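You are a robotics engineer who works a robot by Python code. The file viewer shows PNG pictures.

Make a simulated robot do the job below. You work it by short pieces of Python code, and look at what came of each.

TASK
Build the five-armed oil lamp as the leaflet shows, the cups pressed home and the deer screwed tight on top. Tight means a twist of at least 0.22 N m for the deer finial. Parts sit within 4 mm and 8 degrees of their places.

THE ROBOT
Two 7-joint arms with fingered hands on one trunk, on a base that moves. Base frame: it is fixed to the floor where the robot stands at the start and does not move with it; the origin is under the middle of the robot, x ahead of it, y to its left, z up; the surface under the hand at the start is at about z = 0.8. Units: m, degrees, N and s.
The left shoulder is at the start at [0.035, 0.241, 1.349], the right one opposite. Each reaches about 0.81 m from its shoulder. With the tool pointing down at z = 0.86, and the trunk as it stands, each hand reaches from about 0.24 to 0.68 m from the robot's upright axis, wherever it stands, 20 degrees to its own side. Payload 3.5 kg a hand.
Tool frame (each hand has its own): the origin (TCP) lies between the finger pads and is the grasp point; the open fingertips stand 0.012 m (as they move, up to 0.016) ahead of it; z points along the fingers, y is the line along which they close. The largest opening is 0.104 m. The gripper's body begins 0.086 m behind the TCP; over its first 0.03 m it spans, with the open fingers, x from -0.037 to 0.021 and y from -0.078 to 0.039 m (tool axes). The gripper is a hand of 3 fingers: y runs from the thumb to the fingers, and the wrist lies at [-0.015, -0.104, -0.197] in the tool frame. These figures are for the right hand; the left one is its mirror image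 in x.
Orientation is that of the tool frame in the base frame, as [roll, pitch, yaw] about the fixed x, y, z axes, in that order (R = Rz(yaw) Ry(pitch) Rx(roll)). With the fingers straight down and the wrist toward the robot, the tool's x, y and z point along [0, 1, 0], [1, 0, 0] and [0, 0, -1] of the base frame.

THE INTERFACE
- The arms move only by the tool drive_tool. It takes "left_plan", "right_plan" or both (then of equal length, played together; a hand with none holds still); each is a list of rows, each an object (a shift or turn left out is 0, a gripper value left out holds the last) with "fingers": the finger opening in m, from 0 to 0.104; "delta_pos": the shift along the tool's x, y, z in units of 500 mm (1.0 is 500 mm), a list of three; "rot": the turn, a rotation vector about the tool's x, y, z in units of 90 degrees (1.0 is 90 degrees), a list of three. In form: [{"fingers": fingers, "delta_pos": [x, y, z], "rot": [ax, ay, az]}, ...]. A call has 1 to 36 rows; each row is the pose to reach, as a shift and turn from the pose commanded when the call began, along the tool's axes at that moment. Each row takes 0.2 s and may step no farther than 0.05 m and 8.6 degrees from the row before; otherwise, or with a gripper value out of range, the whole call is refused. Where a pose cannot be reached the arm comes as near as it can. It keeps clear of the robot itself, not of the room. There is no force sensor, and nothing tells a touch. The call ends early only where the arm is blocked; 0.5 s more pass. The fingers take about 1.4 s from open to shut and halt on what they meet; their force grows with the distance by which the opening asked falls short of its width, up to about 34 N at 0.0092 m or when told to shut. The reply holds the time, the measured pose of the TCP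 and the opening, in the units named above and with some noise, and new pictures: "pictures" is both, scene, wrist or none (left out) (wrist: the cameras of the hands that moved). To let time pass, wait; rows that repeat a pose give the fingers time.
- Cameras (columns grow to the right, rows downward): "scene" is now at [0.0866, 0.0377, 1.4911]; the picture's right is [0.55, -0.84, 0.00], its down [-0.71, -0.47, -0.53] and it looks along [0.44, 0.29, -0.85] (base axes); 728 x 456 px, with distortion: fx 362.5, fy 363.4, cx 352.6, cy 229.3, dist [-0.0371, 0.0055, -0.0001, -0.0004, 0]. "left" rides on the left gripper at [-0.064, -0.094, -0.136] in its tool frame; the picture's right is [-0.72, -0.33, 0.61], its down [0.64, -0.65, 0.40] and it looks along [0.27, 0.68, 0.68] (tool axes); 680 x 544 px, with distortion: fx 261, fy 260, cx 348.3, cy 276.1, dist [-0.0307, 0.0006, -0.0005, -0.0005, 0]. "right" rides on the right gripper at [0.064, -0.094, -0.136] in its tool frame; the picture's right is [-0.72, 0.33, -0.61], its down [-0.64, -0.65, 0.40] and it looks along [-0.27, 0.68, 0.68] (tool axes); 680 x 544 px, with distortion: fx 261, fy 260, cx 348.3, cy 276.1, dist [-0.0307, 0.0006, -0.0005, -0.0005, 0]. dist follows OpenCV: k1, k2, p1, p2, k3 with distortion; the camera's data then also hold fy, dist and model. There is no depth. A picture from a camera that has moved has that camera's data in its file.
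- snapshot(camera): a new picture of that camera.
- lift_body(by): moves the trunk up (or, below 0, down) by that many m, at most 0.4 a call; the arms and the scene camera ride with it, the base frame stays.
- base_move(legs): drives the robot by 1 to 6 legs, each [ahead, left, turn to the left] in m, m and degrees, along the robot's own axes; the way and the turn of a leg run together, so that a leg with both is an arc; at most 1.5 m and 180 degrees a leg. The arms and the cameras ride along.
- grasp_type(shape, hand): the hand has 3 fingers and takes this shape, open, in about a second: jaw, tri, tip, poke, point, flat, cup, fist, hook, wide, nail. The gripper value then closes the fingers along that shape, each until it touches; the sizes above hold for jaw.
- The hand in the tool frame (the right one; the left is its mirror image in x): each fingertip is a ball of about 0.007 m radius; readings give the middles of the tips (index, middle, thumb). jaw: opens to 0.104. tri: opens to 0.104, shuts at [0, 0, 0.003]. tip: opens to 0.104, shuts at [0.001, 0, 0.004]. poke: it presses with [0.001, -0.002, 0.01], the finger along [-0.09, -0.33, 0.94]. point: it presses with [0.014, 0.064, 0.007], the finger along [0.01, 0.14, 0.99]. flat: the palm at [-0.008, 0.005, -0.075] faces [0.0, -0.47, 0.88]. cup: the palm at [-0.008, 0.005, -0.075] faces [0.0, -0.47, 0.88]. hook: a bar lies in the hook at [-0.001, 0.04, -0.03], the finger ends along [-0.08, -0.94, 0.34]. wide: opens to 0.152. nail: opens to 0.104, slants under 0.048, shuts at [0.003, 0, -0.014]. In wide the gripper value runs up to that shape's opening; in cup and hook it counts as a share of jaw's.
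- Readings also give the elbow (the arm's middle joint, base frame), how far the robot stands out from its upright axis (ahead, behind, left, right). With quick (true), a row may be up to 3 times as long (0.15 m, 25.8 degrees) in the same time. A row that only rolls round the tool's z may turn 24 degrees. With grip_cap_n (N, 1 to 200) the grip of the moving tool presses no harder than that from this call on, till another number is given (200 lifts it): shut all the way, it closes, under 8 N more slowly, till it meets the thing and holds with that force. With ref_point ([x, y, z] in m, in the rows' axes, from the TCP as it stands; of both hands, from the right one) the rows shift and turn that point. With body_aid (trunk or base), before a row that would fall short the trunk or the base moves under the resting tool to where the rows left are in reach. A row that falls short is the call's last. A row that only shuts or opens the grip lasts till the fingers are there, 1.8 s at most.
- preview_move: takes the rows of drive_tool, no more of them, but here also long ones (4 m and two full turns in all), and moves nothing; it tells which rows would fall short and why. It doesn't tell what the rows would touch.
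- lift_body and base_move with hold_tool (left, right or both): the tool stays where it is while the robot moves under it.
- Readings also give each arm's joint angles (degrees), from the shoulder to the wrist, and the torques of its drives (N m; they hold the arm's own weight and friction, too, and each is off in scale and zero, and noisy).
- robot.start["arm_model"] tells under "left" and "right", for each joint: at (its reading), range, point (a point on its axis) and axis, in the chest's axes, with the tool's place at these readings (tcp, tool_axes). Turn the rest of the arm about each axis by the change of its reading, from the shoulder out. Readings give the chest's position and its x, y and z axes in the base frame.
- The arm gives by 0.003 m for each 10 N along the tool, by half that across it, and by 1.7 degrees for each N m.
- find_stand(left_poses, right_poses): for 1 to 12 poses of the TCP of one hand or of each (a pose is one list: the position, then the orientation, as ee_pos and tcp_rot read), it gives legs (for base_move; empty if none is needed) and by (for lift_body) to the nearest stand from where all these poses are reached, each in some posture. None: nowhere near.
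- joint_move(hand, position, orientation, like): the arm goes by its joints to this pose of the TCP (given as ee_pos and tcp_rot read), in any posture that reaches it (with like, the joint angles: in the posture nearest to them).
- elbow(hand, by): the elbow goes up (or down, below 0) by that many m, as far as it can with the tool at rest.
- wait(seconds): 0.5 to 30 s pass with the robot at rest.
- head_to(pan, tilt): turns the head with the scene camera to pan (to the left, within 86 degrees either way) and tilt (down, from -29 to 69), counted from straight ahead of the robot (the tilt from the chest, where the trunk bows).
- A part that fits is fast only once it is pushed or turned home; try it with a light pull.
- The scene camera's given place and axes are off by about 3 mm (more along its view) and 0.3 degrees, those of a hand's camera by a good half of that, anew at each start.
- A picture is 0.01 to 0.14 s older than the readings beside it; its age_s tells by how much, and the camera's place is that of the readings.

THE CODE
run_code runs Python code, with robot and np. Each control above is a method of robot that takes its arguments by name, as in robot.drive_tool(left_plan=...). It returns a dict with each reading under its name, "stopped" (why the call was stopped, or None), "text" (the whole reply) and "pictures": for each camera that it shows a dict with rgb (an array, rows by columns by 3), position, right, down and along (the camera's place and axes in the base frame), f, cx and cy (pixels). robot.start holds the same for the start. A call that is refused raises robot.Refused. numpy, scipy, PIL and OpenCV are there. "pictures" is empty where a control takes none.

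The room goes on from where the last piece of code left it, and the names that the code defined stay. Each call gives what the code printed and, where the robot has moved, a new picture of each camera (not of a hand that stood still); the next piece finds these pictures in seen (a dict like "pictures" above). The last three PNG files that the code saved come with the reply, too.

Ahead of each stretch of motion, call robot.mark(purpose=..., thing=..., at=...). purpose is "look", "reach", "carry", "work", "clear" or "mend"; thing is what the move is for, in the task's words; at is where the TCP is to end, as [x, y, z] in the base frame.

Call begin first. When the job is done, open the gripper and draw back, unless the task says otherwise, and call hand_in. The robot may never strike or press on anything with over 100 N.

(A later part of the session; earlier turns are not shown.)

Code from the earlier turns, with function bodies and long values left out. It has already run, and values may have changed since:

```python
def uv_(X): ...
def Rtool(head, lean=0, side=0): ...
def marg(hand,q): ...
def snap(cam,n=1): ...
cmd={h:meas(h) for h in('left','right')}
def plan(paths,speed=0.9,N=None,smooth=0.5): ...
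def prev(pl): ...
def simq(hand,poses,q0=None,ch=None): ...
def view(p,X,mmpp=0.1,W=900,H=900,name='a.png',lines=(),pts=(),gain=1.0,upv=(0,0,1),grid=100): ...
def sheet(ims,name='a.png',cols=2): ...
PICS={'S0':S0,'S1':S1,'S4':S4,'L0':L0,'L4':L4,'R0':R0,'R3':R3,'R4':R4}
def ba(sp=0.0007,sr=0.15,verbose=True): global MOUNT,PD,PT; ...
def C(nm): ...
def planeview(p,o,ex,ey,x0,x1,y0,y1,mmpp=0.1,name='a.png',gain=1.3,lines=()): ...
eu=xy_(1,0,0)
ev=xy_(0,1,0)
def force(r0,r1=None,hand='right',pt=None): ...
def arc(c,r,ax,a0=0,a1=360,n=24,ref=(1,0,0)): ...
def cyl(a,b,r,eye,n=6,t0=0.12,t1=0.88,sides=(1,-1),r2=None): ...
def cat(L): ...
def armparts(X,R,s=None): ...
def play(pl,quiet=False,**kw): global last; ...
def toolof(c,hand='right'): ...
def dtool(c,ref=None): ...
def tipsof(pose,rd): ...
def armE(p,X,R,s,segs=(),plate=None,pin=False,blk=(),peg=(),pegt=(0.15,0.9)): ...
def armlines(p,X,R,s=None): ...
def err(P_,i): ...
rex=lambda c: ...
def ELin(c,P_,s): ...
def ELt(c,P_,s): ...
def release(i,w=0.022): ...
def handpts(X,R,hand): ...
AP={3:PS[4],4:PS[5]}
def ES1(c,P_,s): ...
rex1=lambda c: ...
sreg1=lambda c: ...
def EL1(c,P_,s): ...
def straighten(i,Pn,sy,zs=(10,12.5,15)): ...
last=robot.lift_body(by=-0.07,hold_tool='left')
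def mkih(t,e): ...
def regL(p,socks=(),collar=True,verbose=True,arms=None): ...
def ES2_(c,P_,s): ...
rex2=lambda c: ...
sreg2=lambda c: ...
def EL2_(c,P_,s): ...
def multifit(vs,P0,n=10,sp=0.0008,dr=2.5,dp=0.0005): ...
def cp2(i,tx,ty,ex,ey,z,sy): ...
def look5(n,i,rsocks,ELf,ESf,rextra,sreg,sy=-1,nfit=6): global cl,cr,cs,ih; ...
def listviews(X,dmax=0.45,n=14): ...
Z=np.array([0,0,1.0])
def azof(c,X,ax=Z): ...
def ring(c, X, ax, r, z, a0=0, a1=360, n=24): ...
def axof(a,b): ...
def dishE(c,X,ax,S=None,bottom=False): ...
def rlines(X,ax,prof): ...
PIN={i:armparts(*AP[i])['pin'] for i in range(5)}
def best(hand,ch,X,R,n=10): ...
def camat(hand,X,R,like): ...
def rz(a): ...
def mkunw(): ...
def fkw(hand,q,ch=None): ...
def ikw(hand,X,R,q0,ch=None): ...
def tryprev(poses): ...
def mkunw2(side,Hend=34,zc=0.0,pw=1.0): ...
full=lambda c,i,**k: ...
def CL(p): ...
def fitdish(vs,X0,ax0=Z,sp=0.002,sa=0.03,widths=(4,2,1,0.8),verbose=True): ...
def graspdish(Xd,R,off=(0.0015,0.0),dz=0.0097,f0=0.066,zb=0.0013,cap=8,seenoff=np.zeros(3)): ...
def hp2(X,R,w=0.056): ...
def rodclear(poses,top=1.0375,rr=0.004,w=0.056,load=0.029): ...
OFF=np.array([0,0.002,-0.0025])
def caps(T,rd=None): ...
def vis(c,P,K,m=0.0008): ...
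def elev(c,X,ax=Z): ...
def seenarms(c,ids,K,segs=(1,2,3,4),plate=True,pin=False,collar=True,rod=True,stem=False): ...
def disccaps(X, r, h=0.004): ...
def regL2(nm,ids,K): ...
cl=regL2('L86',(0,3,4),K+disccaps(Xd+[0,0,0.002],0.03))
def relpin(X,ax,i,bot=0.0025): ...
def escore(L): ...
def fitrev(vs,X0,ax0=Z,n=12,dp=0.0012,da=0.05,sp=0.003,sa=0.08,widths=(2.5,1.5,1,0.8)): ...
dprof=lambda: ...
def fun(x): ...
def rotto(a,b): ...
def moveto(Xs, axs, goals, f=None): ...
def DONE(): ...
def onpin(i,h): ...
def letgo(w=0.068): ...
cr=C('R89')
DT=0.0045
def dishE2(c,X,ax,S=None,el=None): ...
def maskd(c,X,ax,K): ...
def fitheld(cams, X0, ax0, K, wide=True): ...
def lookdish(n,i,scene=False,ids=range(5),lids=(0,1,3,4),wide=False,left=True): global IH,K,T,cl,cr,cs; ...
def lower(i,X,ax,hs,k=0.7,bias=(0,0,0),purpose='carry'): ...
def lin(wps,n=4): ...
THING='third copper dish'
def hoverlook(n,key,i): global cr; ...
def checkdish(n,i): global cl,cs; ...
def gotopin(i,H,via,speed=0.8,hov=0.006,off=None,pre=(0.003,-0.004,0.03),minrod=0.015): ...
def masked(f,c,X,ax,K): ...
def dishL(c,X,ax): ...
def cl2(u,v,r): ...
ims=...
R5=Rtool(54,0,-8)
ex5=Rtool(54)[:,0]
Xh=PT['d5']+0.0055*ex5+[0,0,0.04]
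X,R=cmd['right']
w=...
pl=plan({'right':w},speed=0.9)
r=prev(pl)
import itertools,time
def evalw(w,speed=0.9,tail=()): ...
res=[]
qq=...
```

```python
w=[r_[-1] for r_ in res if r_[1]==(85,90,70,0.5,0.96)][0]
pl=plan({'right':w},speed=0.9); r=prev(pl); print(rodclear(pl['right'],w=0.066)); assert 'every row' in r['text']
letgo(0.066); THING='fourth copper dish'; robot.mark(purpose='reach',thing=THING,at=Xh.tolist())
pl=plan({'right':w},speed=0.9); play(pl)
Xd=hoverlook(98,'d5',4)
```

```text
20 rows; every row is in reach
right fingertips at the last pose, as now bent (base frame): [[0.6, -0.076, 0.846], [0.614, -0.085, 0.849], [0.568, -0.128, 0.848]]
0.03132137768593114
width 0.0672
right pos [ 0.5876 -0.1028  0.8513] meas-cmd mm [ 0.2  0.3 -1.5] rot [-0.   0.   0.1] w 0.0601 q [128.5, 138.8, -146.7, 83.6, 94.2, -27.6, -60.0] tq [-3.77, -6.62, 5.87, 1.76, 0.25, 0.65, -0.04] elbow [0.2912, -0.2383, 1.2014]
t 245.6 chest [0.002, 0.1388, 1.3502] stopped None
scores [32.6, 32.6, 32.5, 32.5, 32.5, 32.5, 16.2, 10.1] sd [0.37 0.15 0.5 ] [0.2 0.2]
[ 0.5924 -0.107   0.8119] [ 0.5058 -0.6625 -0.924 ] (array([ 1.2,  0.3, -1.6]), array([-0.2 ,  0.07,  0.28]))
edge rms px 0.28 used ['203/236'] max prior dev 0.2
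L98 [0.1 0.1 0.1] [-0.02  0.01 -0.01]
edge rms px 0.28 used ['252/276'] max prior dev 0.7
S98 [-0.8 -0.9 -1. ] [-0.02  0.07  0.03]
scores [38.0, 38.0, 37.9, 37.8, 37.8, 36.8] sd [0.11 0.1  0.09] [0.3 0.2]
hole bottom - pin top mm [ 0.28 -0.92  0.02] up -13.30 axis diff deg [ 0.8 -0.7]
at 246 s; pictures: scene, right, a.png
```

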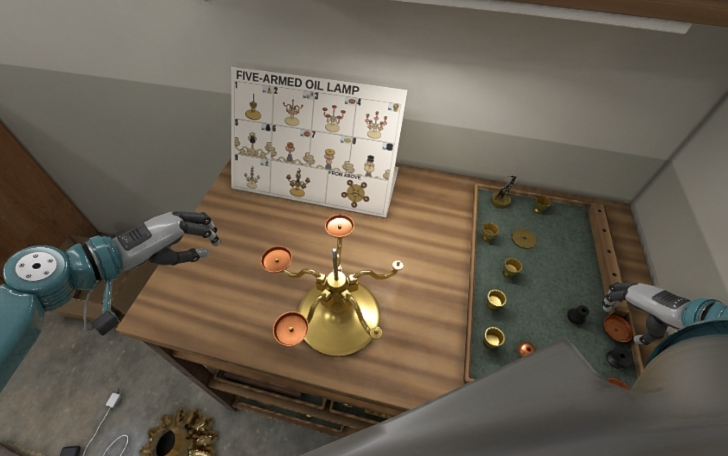

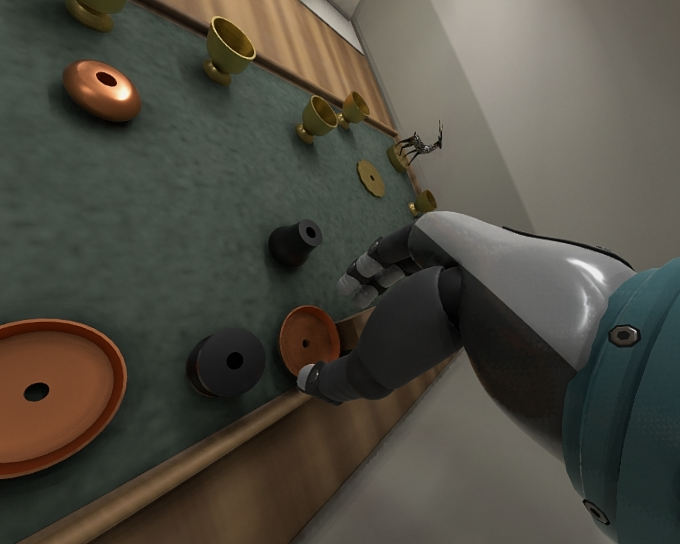

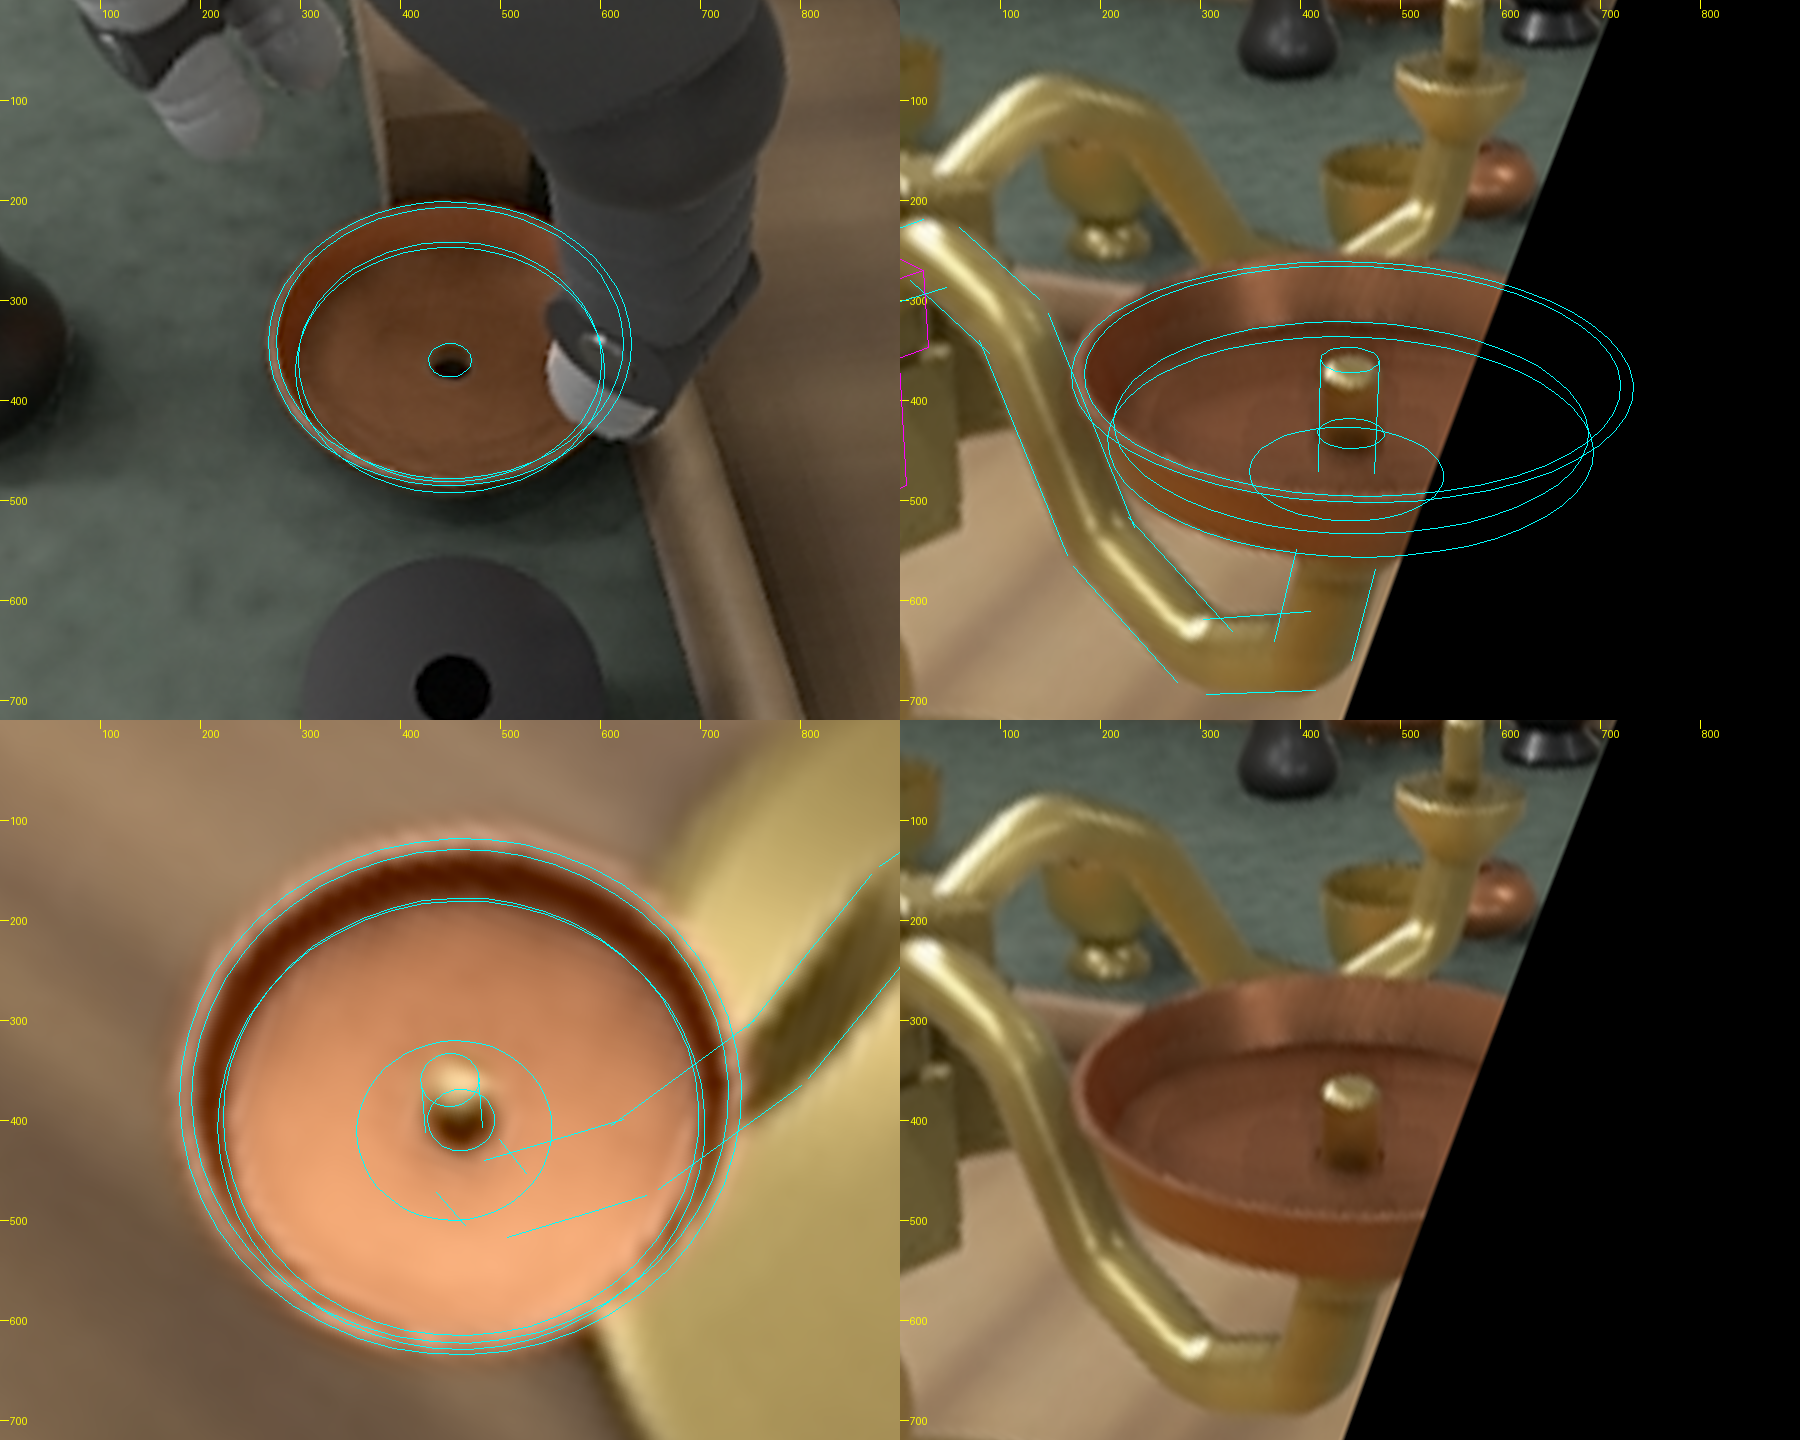

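```python
T=toolof(cr); print(uv_(Xd),[np.round(uv_(t),4) for t in tipsof(T,last)])
Xg=Xd+0.0055*ex5+[0,0,0.009+0.0013]
print(tryprev([(Xg+[0,0,h],R5,0.06) for h in(0.02,0.01,0)]))
Xp=PIN[3]+[0,0,0.02]
for h2,h1,x1,z2,H in((90,85,0.5,0.96,130),(70,85,0.5,0.96,130),(56,72,0.45,0.945,130),(105,105,0.5,0.96,130),(90,110,0.48,0.93,130),(60,60,0.52,0.93,130)):
    wp=[(Xg,R5),(Xg+[0,0,0.04],R5),(Xg+[-0.005,0.03,0.075],Rtool((54+h2)/2,0,-8)),((0.56,0.03,z2),Rtool(h2,0,-8)),((x1,0.18,0.99),Rtool(h1,0,-8)),((0.37,0.25,1.005),Rtool(120,0,-8)),(Xp+[0.003,-0.004,0.03],Rtool(H,0,-8)),(Xp,Rtool(H,0,-8))]
    p1=[(Xg,R5,0.06)]+lin(wp,5); print((h2,h1,x1,z2),tryprev(p1),'rod %.3f'%rodclear(p1)); qq=simq('right',p1)
    print('    ',[a[0].round(0).astype(int).tolist() for a in qq[10::5]])
```

```text
[ 0.5253 -0.294   0.8119] [array([ 0.5508, -0.2629,  0.8463]), array([ 0.5599, -0.2776,  0.8487]), array([ 0.4923, -0.3098,  0.8484])]
every row is in reach
(90, 85, 0.5, 0.96) every row is in reach rod 0.064
     [[128, 138, -139, 89, 98, -43, -74], [124, 128, -138, 105, 95, -47, -65], [115, 98, -147, 125, 48, -29, 14], [110, 73, -146, 133, 48, -22, 10], [95, 60, -132, 139, 34, -30, 26], [88, 57, -130, 134, 27, -30, 29]]
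(70, 85, 0.5, 0.96) every row is in reach rod 0.064
     [[125, 139, -140, 93, 90, -35, -57], [121, 131, -138, 113, 73, -39, -31], [115, 98, -147, 125, 48, -29, 14], [110, 73, -146, 133, 48, -22, 10], [95, 60, -132, 139, 34, -30, 26], [88, 57, -130, 134, 27, -30, 29]]
(56, 72, 0.45, 0.945) every row is in reach rod 0.064
     [[123, 139, -140, 96, 81, -31, -43], [129, 139, -143, 116, 52, -43, -10], [144, 147, -147, 137, 55, -66, -16], [149, 147, -147, 139, 80, -77, -57], [151, 147, -147, 144, 86, -86, -58], [148, 147, -147, 144, 85, -84, -60]]
(105, 105, 0.5, 0.96) every row is in reach rod 0.064
     [[130, 137, -139, 85, 102, -49, -83], [129, 125, -140, 99, 103, -58, -83], [118, 96, -147, 117, 89, -27, -39], [106, 74, -141, 133, 51, -24, 7], [93, 60, -130, 139, 35, -31, 24], [86, 58, -127, 134, 29, -30, 27]]
(90, 110, 0.48, 0.93) every row is in reach rod 0.064
     [[128, 138, -139, 89, 98, -43, -74], [129, 129, -144, 101, 94, -45, -68], [117, 96, -147, 120, 90, -28, -43], [106, 74, -141, 133, 51, -24, 6], [93, 60, -129, 139, 35, -31, 24], [86, 58, -127, 134, 29, -30, 27]]
(60, 60, 0.52, 0.93) right hand would fall short: row 19, 20, 21, 22, 23, 24, 25, 26, 27, 28, 29, 30, 31, 32, 33, 34, 35, 36 (row 19: joint 2, 3 at its end (1 is at the shoulder); short by 0.035 m and 0.0 degree rod 0.064
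     [[124, 139, -140, 95, 84, -32, -47], [129, 137, -145, 113, 57, -39, -16], [155, 147, -147, 128, 50, -70, -11], [149, 147, -147, 139, 80, -77, -57], [151, 147, -147, 144, 86, -86, -58], [148, 147, -147, 144, 85, -84, -60]]
at 246 s; pictures: scene
```

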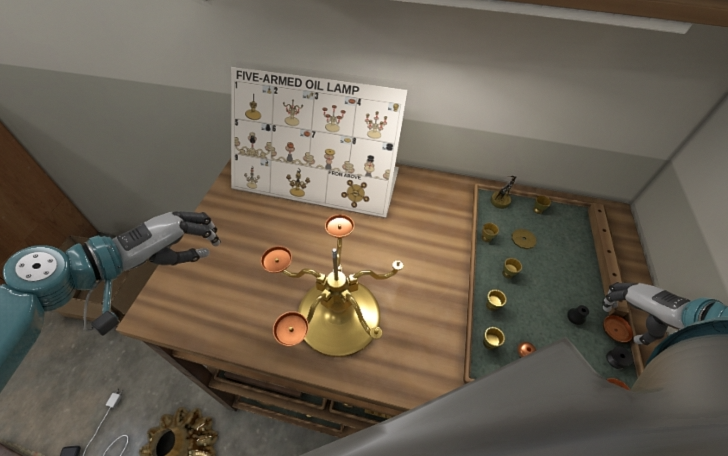

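```python
X,R=cmd['right']; Xg=X-0.0008*Rtool(54)[:,1]+0.0003*ev+[0,0,-0.031]
robot.mark(purpose='reach',thing=THING,at=Xg.tolist()); r0=last
play({'right':[(Xg+[0,0,0.021],R,0.0635),(Xg+[0,0,0.011],R,0.0635),(Xg+[0,0,0.003],R,0.0635),(Xg,R,0.0635),(Xg,R,0.03)]},grip_cap_n=6); print(last['right_fingertips'],force(r0)[0])
PICS['R99']=snap('right',5); cr=C('R99'); T=toolof(cr); K=caps(T); print(dtool(cr))
X2,ax=fitheld([cr],Xd,Z,K); IH=(T[1].T@(X2-T[0]),T[1].T@ax); print((X2-Xd)*1000,np.degrees(ax[:2]),'in hand',IH[0]*1000,np.degrees(IH[1][:2]))
view(cr,Xd,0.1,1200,1000,'a.png',gain=1.7,lines=rlines(X2,ax,dprof()),pts=tipsof(T,last));
```

```text
right pos [ 0.5858 -0.102   0.8205] meas-cmd mm [-1.   1.4 -1.3] rot [ 0.02 -0.14  0.21] w 0.0447 q [137.3, 143.9, -146.7, 77.0, 91.8, -31.8, -67.3] tq [-3.77, -6.46, 4.77, 0.97, 0.04, 0.27, -0.14] elbow [0.2786, -0.2158, 1.1659]
t 248.1 chest [0.0027, 0.1393, 1.3501] stopped None
[[0.0062, 0.0273, 0.0046], [-0.0112, 0.0303, 0.0054], [0.0016, -0.0322, 0.0022]] [0.6942 0.3489 3.2383]
(array([-0. ,  2.8, -1. ]), array([ 0.08, -0.11,  0.3 ]))
scores [32.9, 32.7, 31.6, 23.2, 22.5, 21.7]
[-0.5162  2.1243  1.1169] [ 3.5495 -1.4652] in hand [-5.3617 -0.4802  8.6402] [-11.6943   1.0091]
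at 248 s; pictures: scene, right, a.png
```

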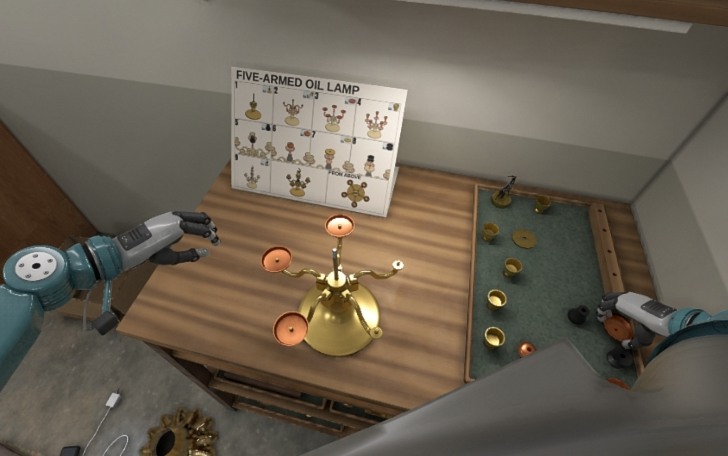

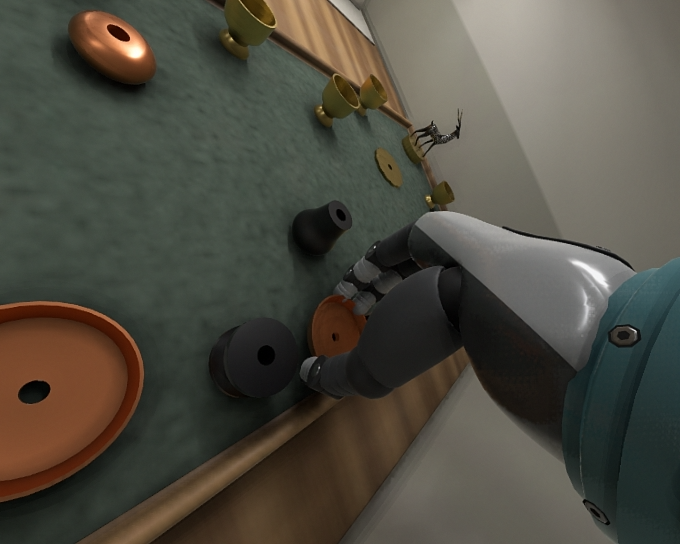

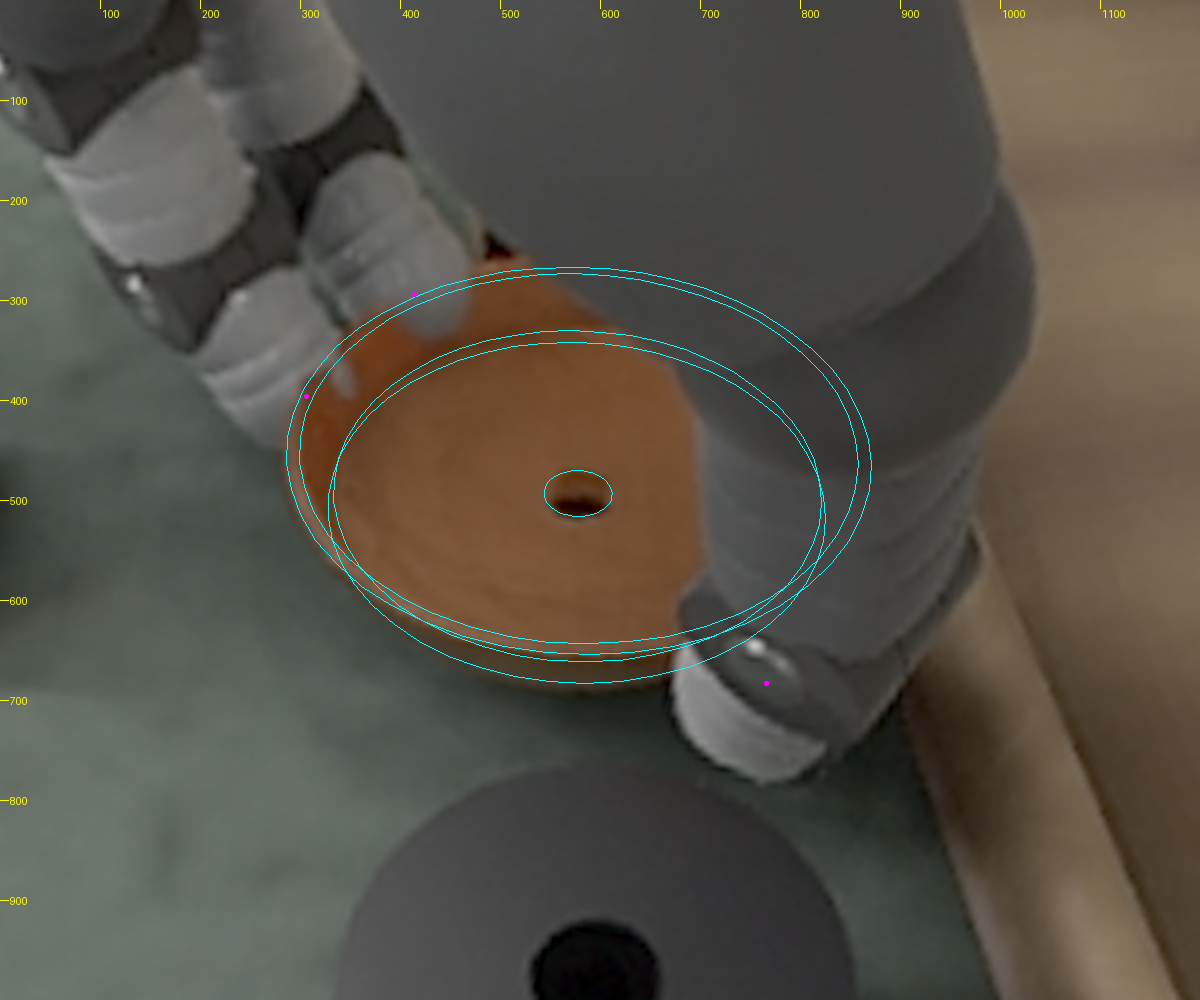

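```python
i=3; Rp=Rtool(138,0,-11); Xp=PIN[3]+[0,0,DT+0.008]-Rp@IH[0]-OFF; X,R=cmd['right']
w=[(X+0.003*ev-0.002*eu+[0,0,0.035],R),(X+[-0.012,0.035,0.08],Rtool(70,0,-9)),(np.array([0.56,0.03,0.96]),Rtool(90,0,-10)),(np.array([0.49,0.18,0.995]),Rtool(100,0,-11)),(np.array([0.38,0.26,1.01]),Rtool(125,0,-11)),(Xp+[0.005,-0.002,0.03],Rp),(Xp,Rp)]
pl=plan({'right':w},speed=0.8); r=prev(pl); print(rodclear(pl['right'])); qq=simq('right',pl['right']); print([a[0].round(0).astype(int).tolist() for a in qq[::3]],qq[-1][0].round(0),uv_(qq[-1][2]))
print('wrist v',min(uv_(X_+R_@[-0.015,-0.104,-0.197])[1] for X_,R_,f in pl['right']),[np.round(uv_(p[0]),3).tolist() for p in pl['right'][:6]])
```

```text
19 rows; every row is in reach
right fingertips at the last pose, as now bent (base frame): [[0.25, 0.287, 0.971], [0.26, 0.301, 0.973], [0.298, 0.25, 0.973]]
0.06613547804435708
[[135, 143, -146, 79, 91, -32, -65], [125, 139, -139, 94, 93, -39, -66], [123, 130, -138, 107, 91, -45, -63], [124, 115, -147, 121, 77, -37, -38], [114, 88, -147, 129, 62, -24, -11], [104, 68, -139, 135, 46, -24, 6], [87, 58, -129, 135, 30, -28, 17]] [  87.   58. -129.  135.   30.  -28.   17.] [ 0.4891 -0.1507  1.3152]
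wrist v -0.33725839510863953 [[0.521, -0.287, 0.831], [0.52, -0.282, 0.856], [0.52, -0.267, 0.882], [0.522, -0.248, 0.901], [0.527, -0.221, 0.92], [0.533, -0.188, 0.94]]
at 248 s; pictures: scene
```

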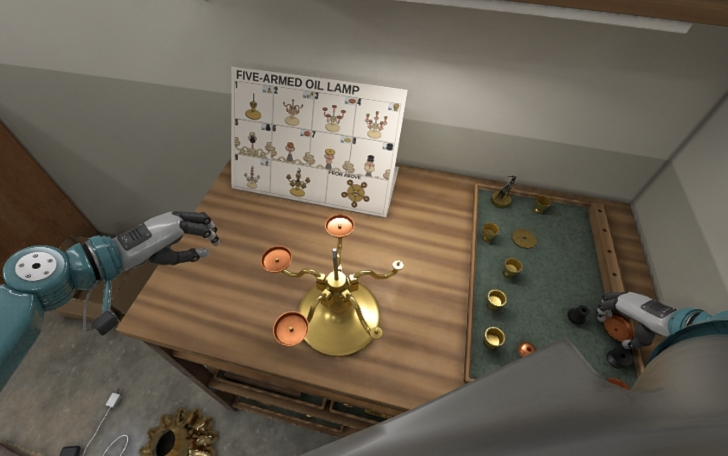

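```python
robot.mark(purpose='carry',thing=THING,at=Xp.tolist()); play(pl); print(last['right_fingertips'])
IH=(IH[0],T[1].T@Z)
Xd,ax=lookdish(100,3,wide=True,lids=(0,1,4))
```

```text
right pos [0.2754 0.2701 0.9771] meas-cmd mm [ 0.4 -1.4 -0.7] rot [ 0.15 -0.13 -0.2 ] w 0.044 q [76.3, 62.3, -116.8, 135.6, 37.5, -32.0, 6.1] tq [7.5, 1.55, 5.08, 2.11, 0.07, 0.88, -0.11] elbow [0.5054, -0.0089, 1.2942]
t 252.8 chest [0.0029, 0.1391, 1.3502] stopped None
[[0.0062, 0.0271, 0.0043], [-0.0115, 0.0292, 0.0037], [0.0016, -0.0322, 0.0022]]
edge rms px 0.34 used ['106/122'] max prior dev 0.8
R100 [-0.7 -0.7  0.6] [-0.1   0.03 -0.06]
seen-cmd (array([ 0.7,  0.3, -1.2]), array([ 0.05, -0.19, -0.08]))
edge rms px 0.26 used ['154/170'] max prior dev 0.6
L100 [ 0.4 -0.2  0.1] [-0.06 -0.01  0.  ]
edge rms px 0.30 used ['185/203'] max prior dev 0.7
S100 [-1.1 -1.   0.2] [-0.04  0.08  0.03]
scores [38.8, 38.5, 38.3, 37.4, 32.5, 30.9]
hole bottom - pin top mm [ 1.22 -1.73 -0.05] up 10.65 axis diff deg [1.2 1.6]
in hand [-5.6 -1.2  7.4] [-11.5  -0.9]
at 253 s; pictures: scene, right, a.png
```

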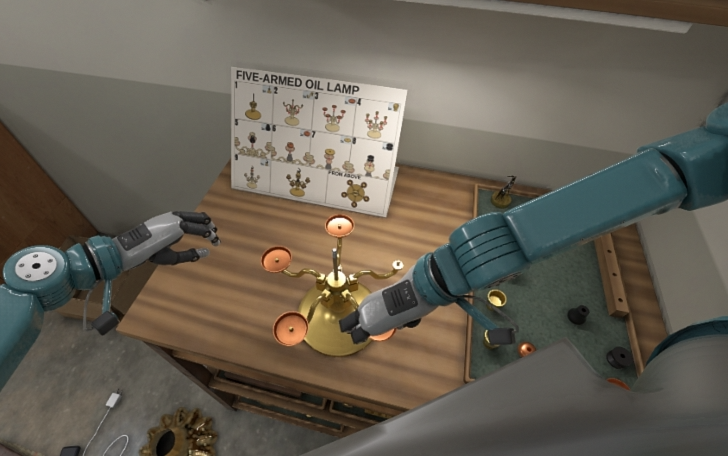

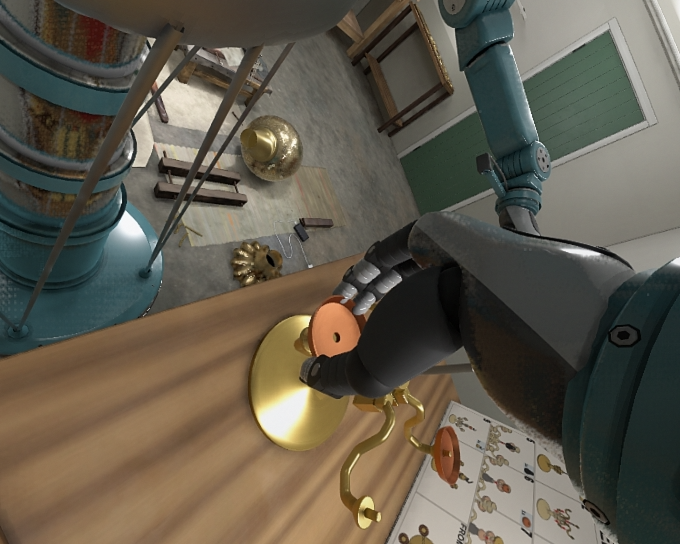

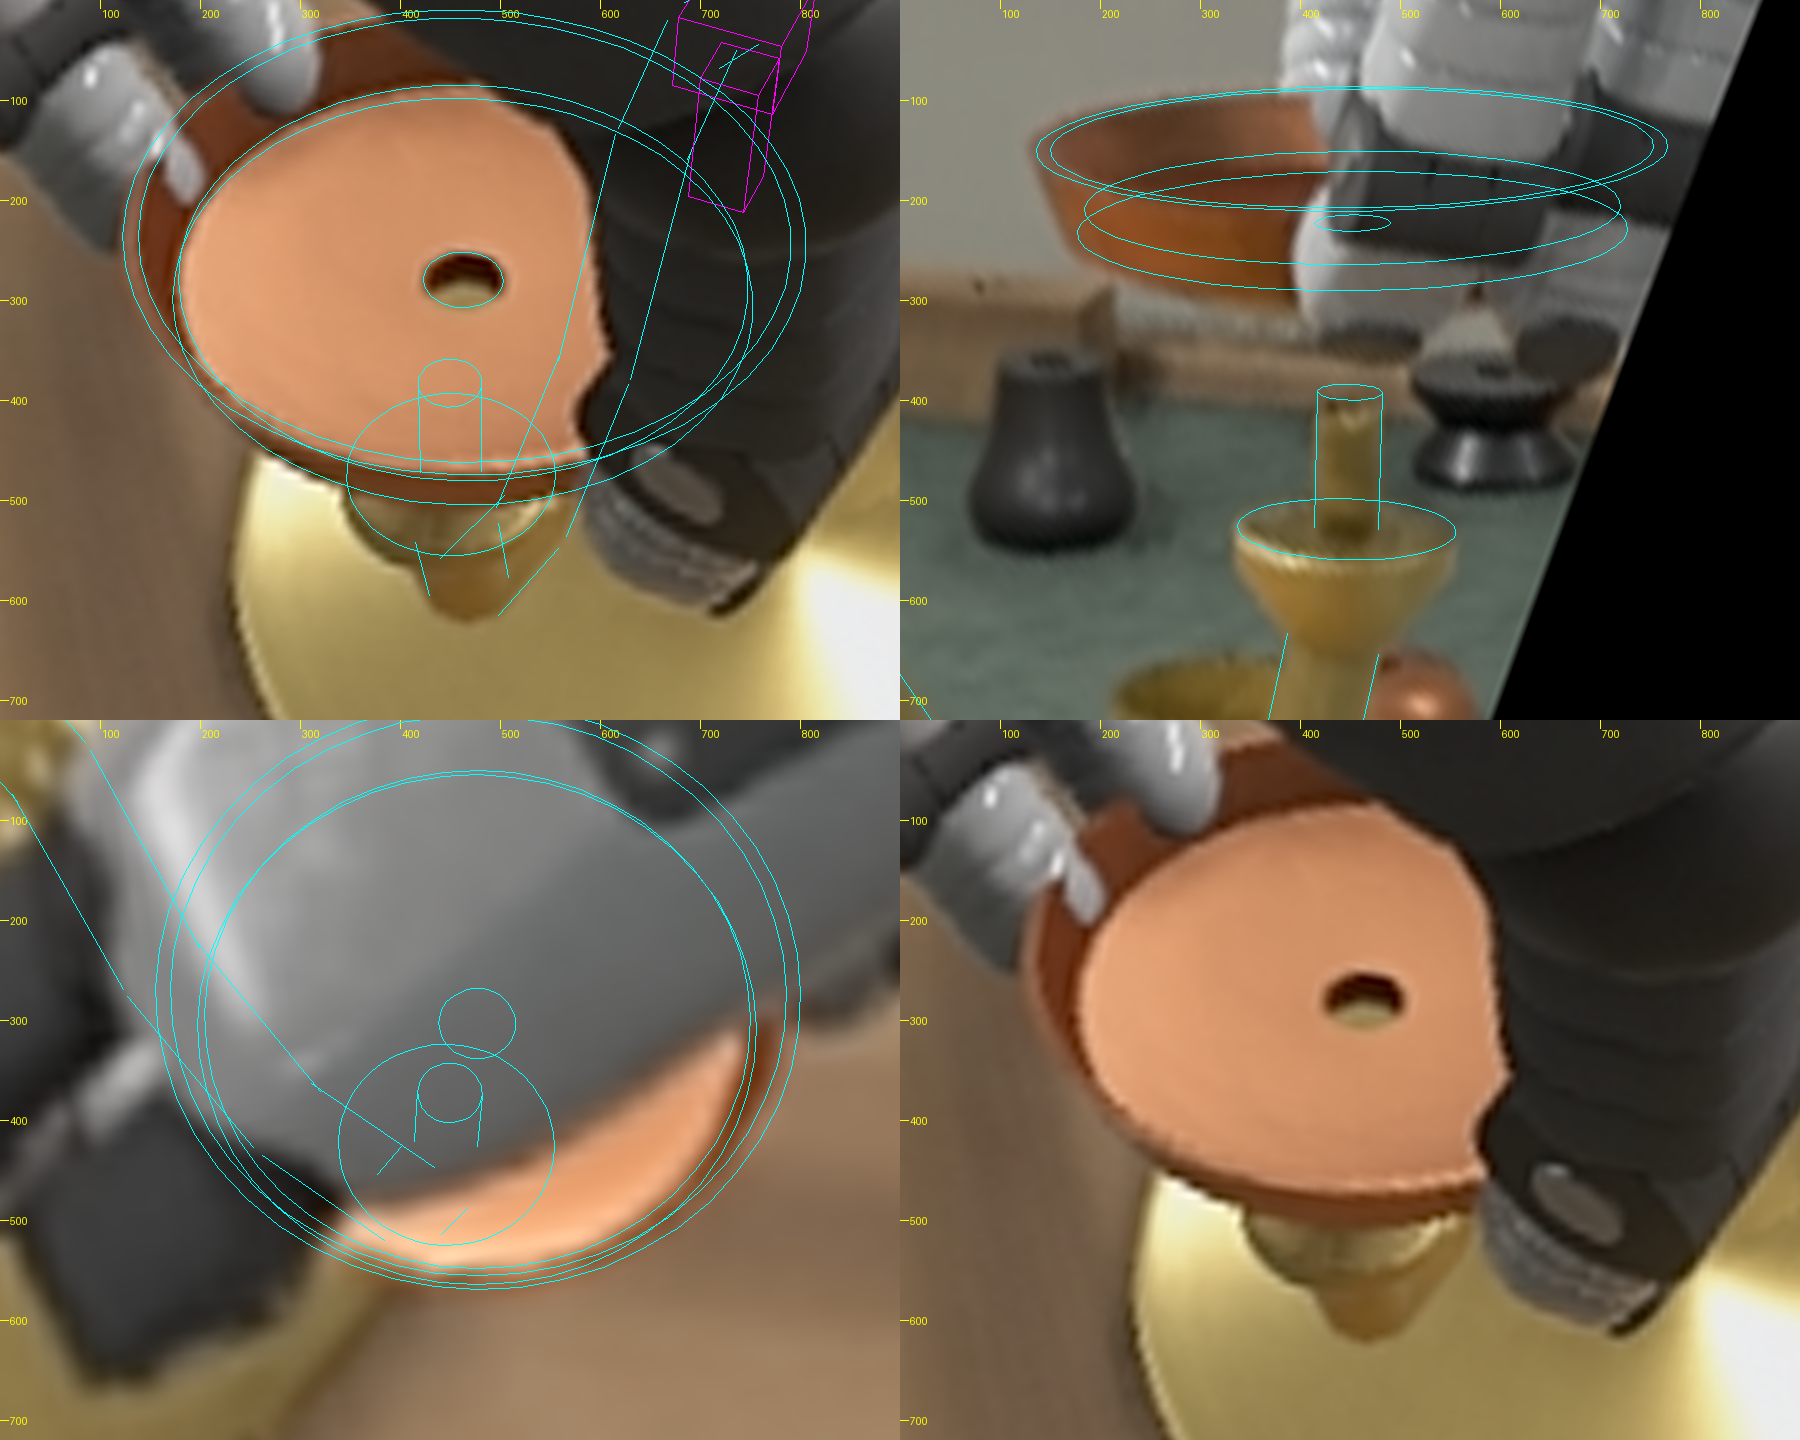

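```python
c98=C('S98'); l98=regL2('L98',(0,1,4),DONE())
def plateE(c,A,a0,a1,pin=False,stem=True):
    a=armparts(*A); L=[arc(a['plate'],a['pr'],a['ax'],a0,a1,16,ref=azof(c,a['plate'],a['ax']))]
    if pin: L.append(cyl(a['plate'],a['pin'],a['nr'],c['position'],6,0.25,0.8))
    return cat(L)
vs=[(cl,lambda c,A,s:(c,*cat([plateE(c,A,-100,100,True),armE(c,*A,s,segs=[3,4])]))),(cr,lambda c,A,s:(c,*plateE(c,A,-70,50))),(c98,lambda c,A,s:(c,*armE(c,*A,s,segs=[2,3,4],plate=(0,360))))]
P_=multifit(vs,AP[3],6,sp=0.0005,dr=0.4,dp=0.0006); a=armparts(*P_); print((a['pin']-PIN[3])*1000,a['ax']); err(P_,3)
sheet([view(c,PIN[3]-[0,0,0.012],0.08,900,720,None,gain=1.3,lines=armlines(c,*P_))['im'] for c in (cr,cl,c98)],'a.png',2)
```

```text
edge rms px 0.26 used ['155/170'] max prior dev 0.5
L98 [ 0.4 -0.1  0.2] [-0.04 -0.01  0.01]
scores [np.float32(24.7), np.float32(24.7), np.float32(24.6), np.float32(24.6), np.float32(24.6), np.float32(24.5)]
[0.0765 0.5598 0.025 ] [-0.0009 -0.021   0.9998]
peg tip rel. socket mm (out,left,up) [ -0.39   0.6  -20.39] tilt deg [-0.4  1.1 -0.1]
at 253 s; pictures: a.png
```

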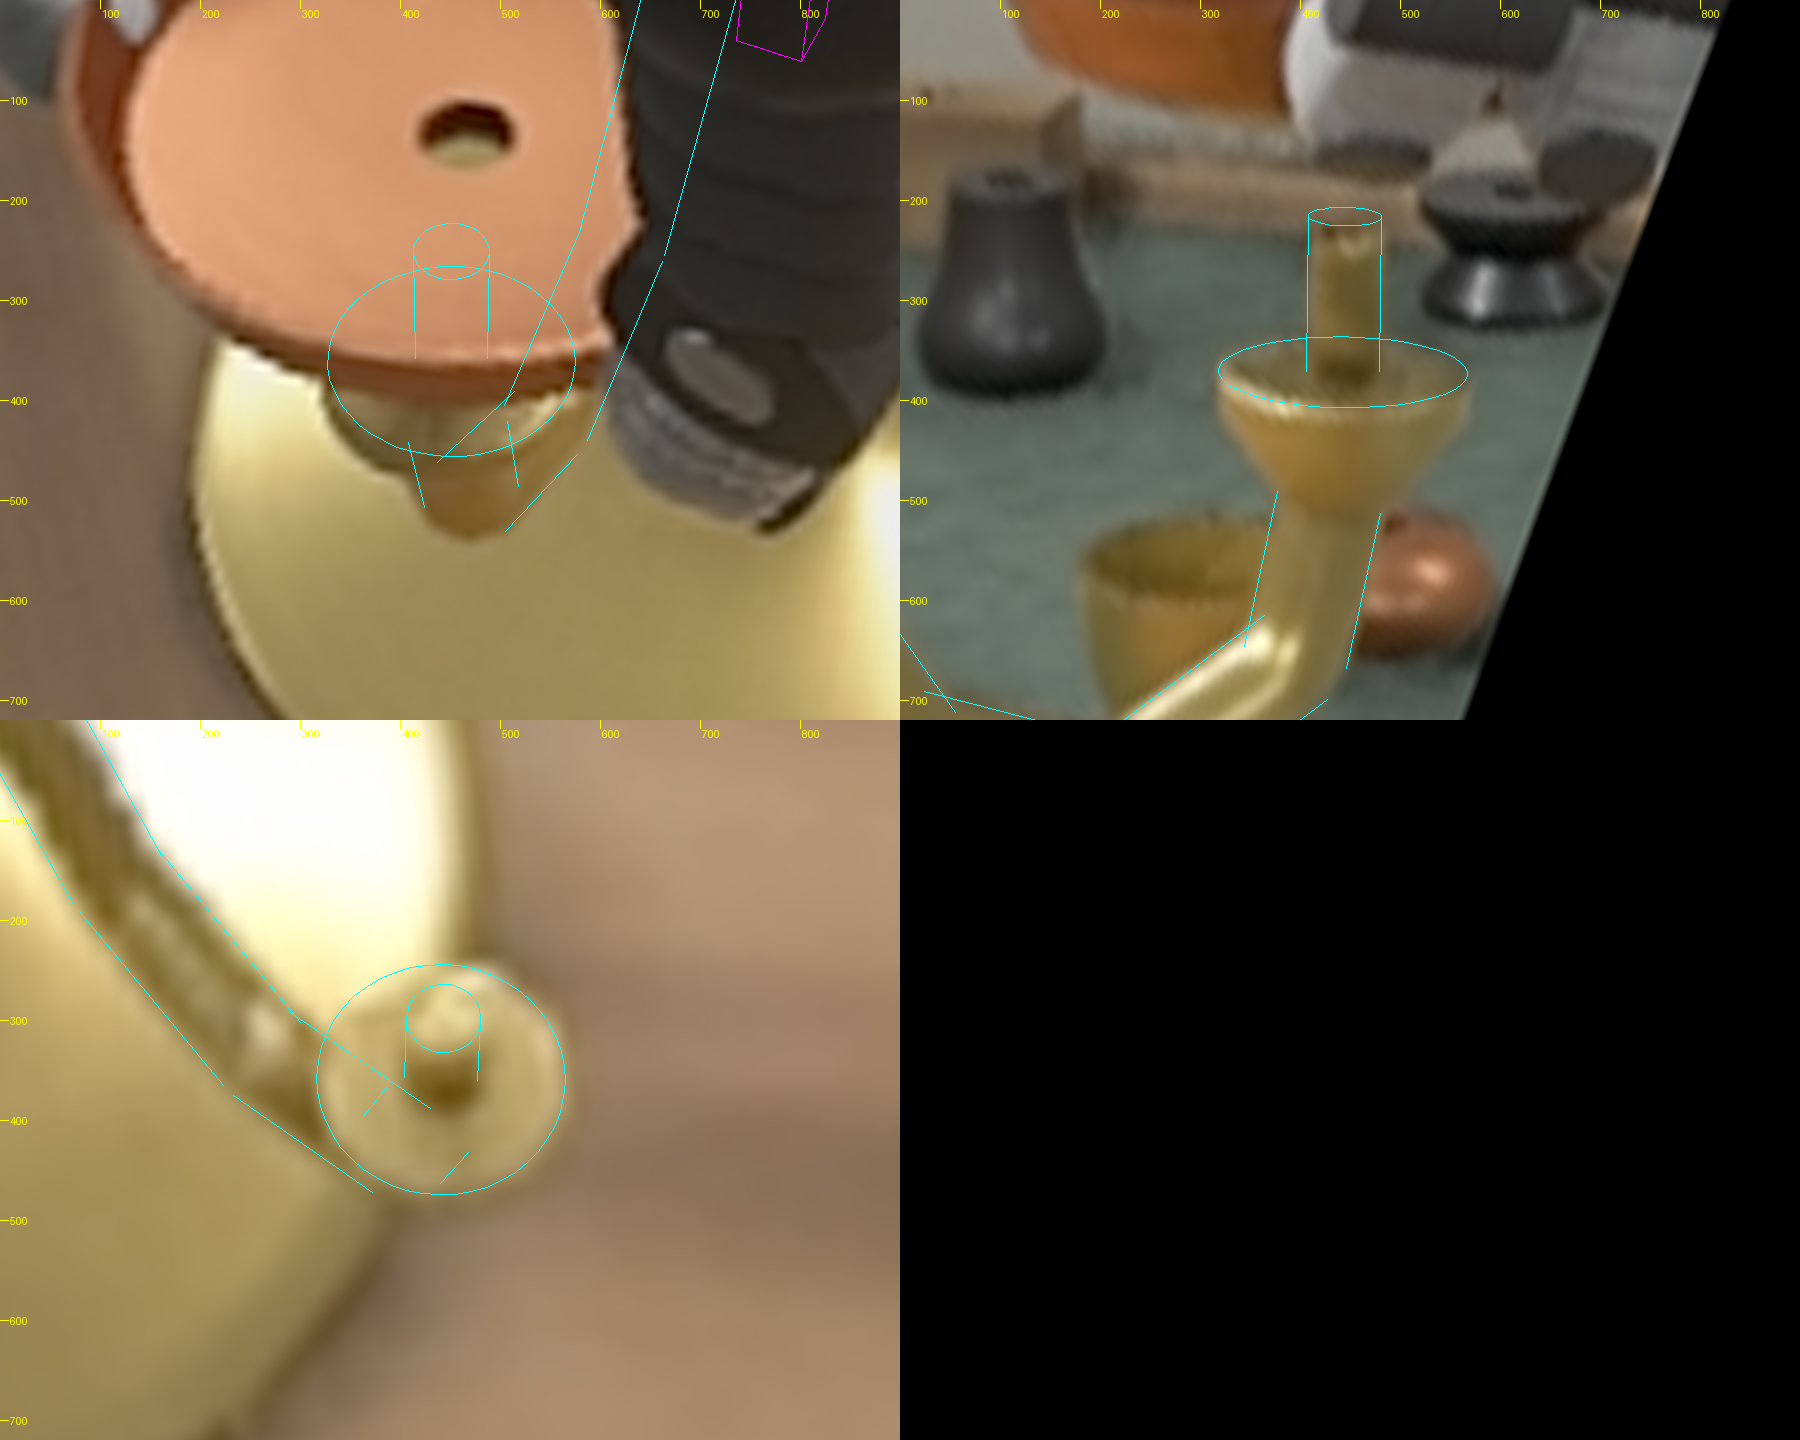

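```python
lower(3,Xd,ax,(6,2,-0.8,-2.3),k=0.6)
Xd,ax=lookdish(101,3,lids=(0,1,4))
```

```text
right pos [0.2738 0.2731 0.964 ] meas-cmd mm [ 0.2 -0.3 -0.8] rot [ 0.1  -0.06 -0.06] w 0.043 q [72.4, 61.0, -115.5, 133.7, 32.4, -31.5, 8.1] tq [6.82, 2.28, 5.06, 2.61, 0.01, 0.76, -0.07] elbow [0.5054, -0.0025, 1.2793]
t 254.1 chest [0.003, 0.1391, 1.3502] stopped None
force [-0.877   1.3608 -1.8077]
edge rms px 0.35 used ['94/118'] max prior dev 1.3
R101 [-0.7 -1.2  2. ] [-0.12 -0.08 -0.04]
seen-cmd (array([ 0.2,  1.5, -1.7]), array([ 0.09, -0.06, -0.1 ]))
edge rms px 0.26 used ['155/170'] max prior dev 0.6
L101 [ 0.4 -0.2  0.1] [-0.06 -0.02 -0.  ]
edge rms px 0.30 used ['193/213'] max prior dev 0.8
S101 [-1.2 -0.9 -0.1] [-0.03  0.1   0.05]
scores [35.6, 33.9, 28.1, 28.0, 26.9, 23.9] sd [0.08 0.24 0.16] [0.5 0.3]
hole bottom - pin top mm [0.16 1.68 0.05] up -1.06 axis diff deg [-0.9  1.6]
in hand [-6.9 -1.2  5.8] [-11.2   0.8]
at 254 s; pictures: scene, right, a.png
```

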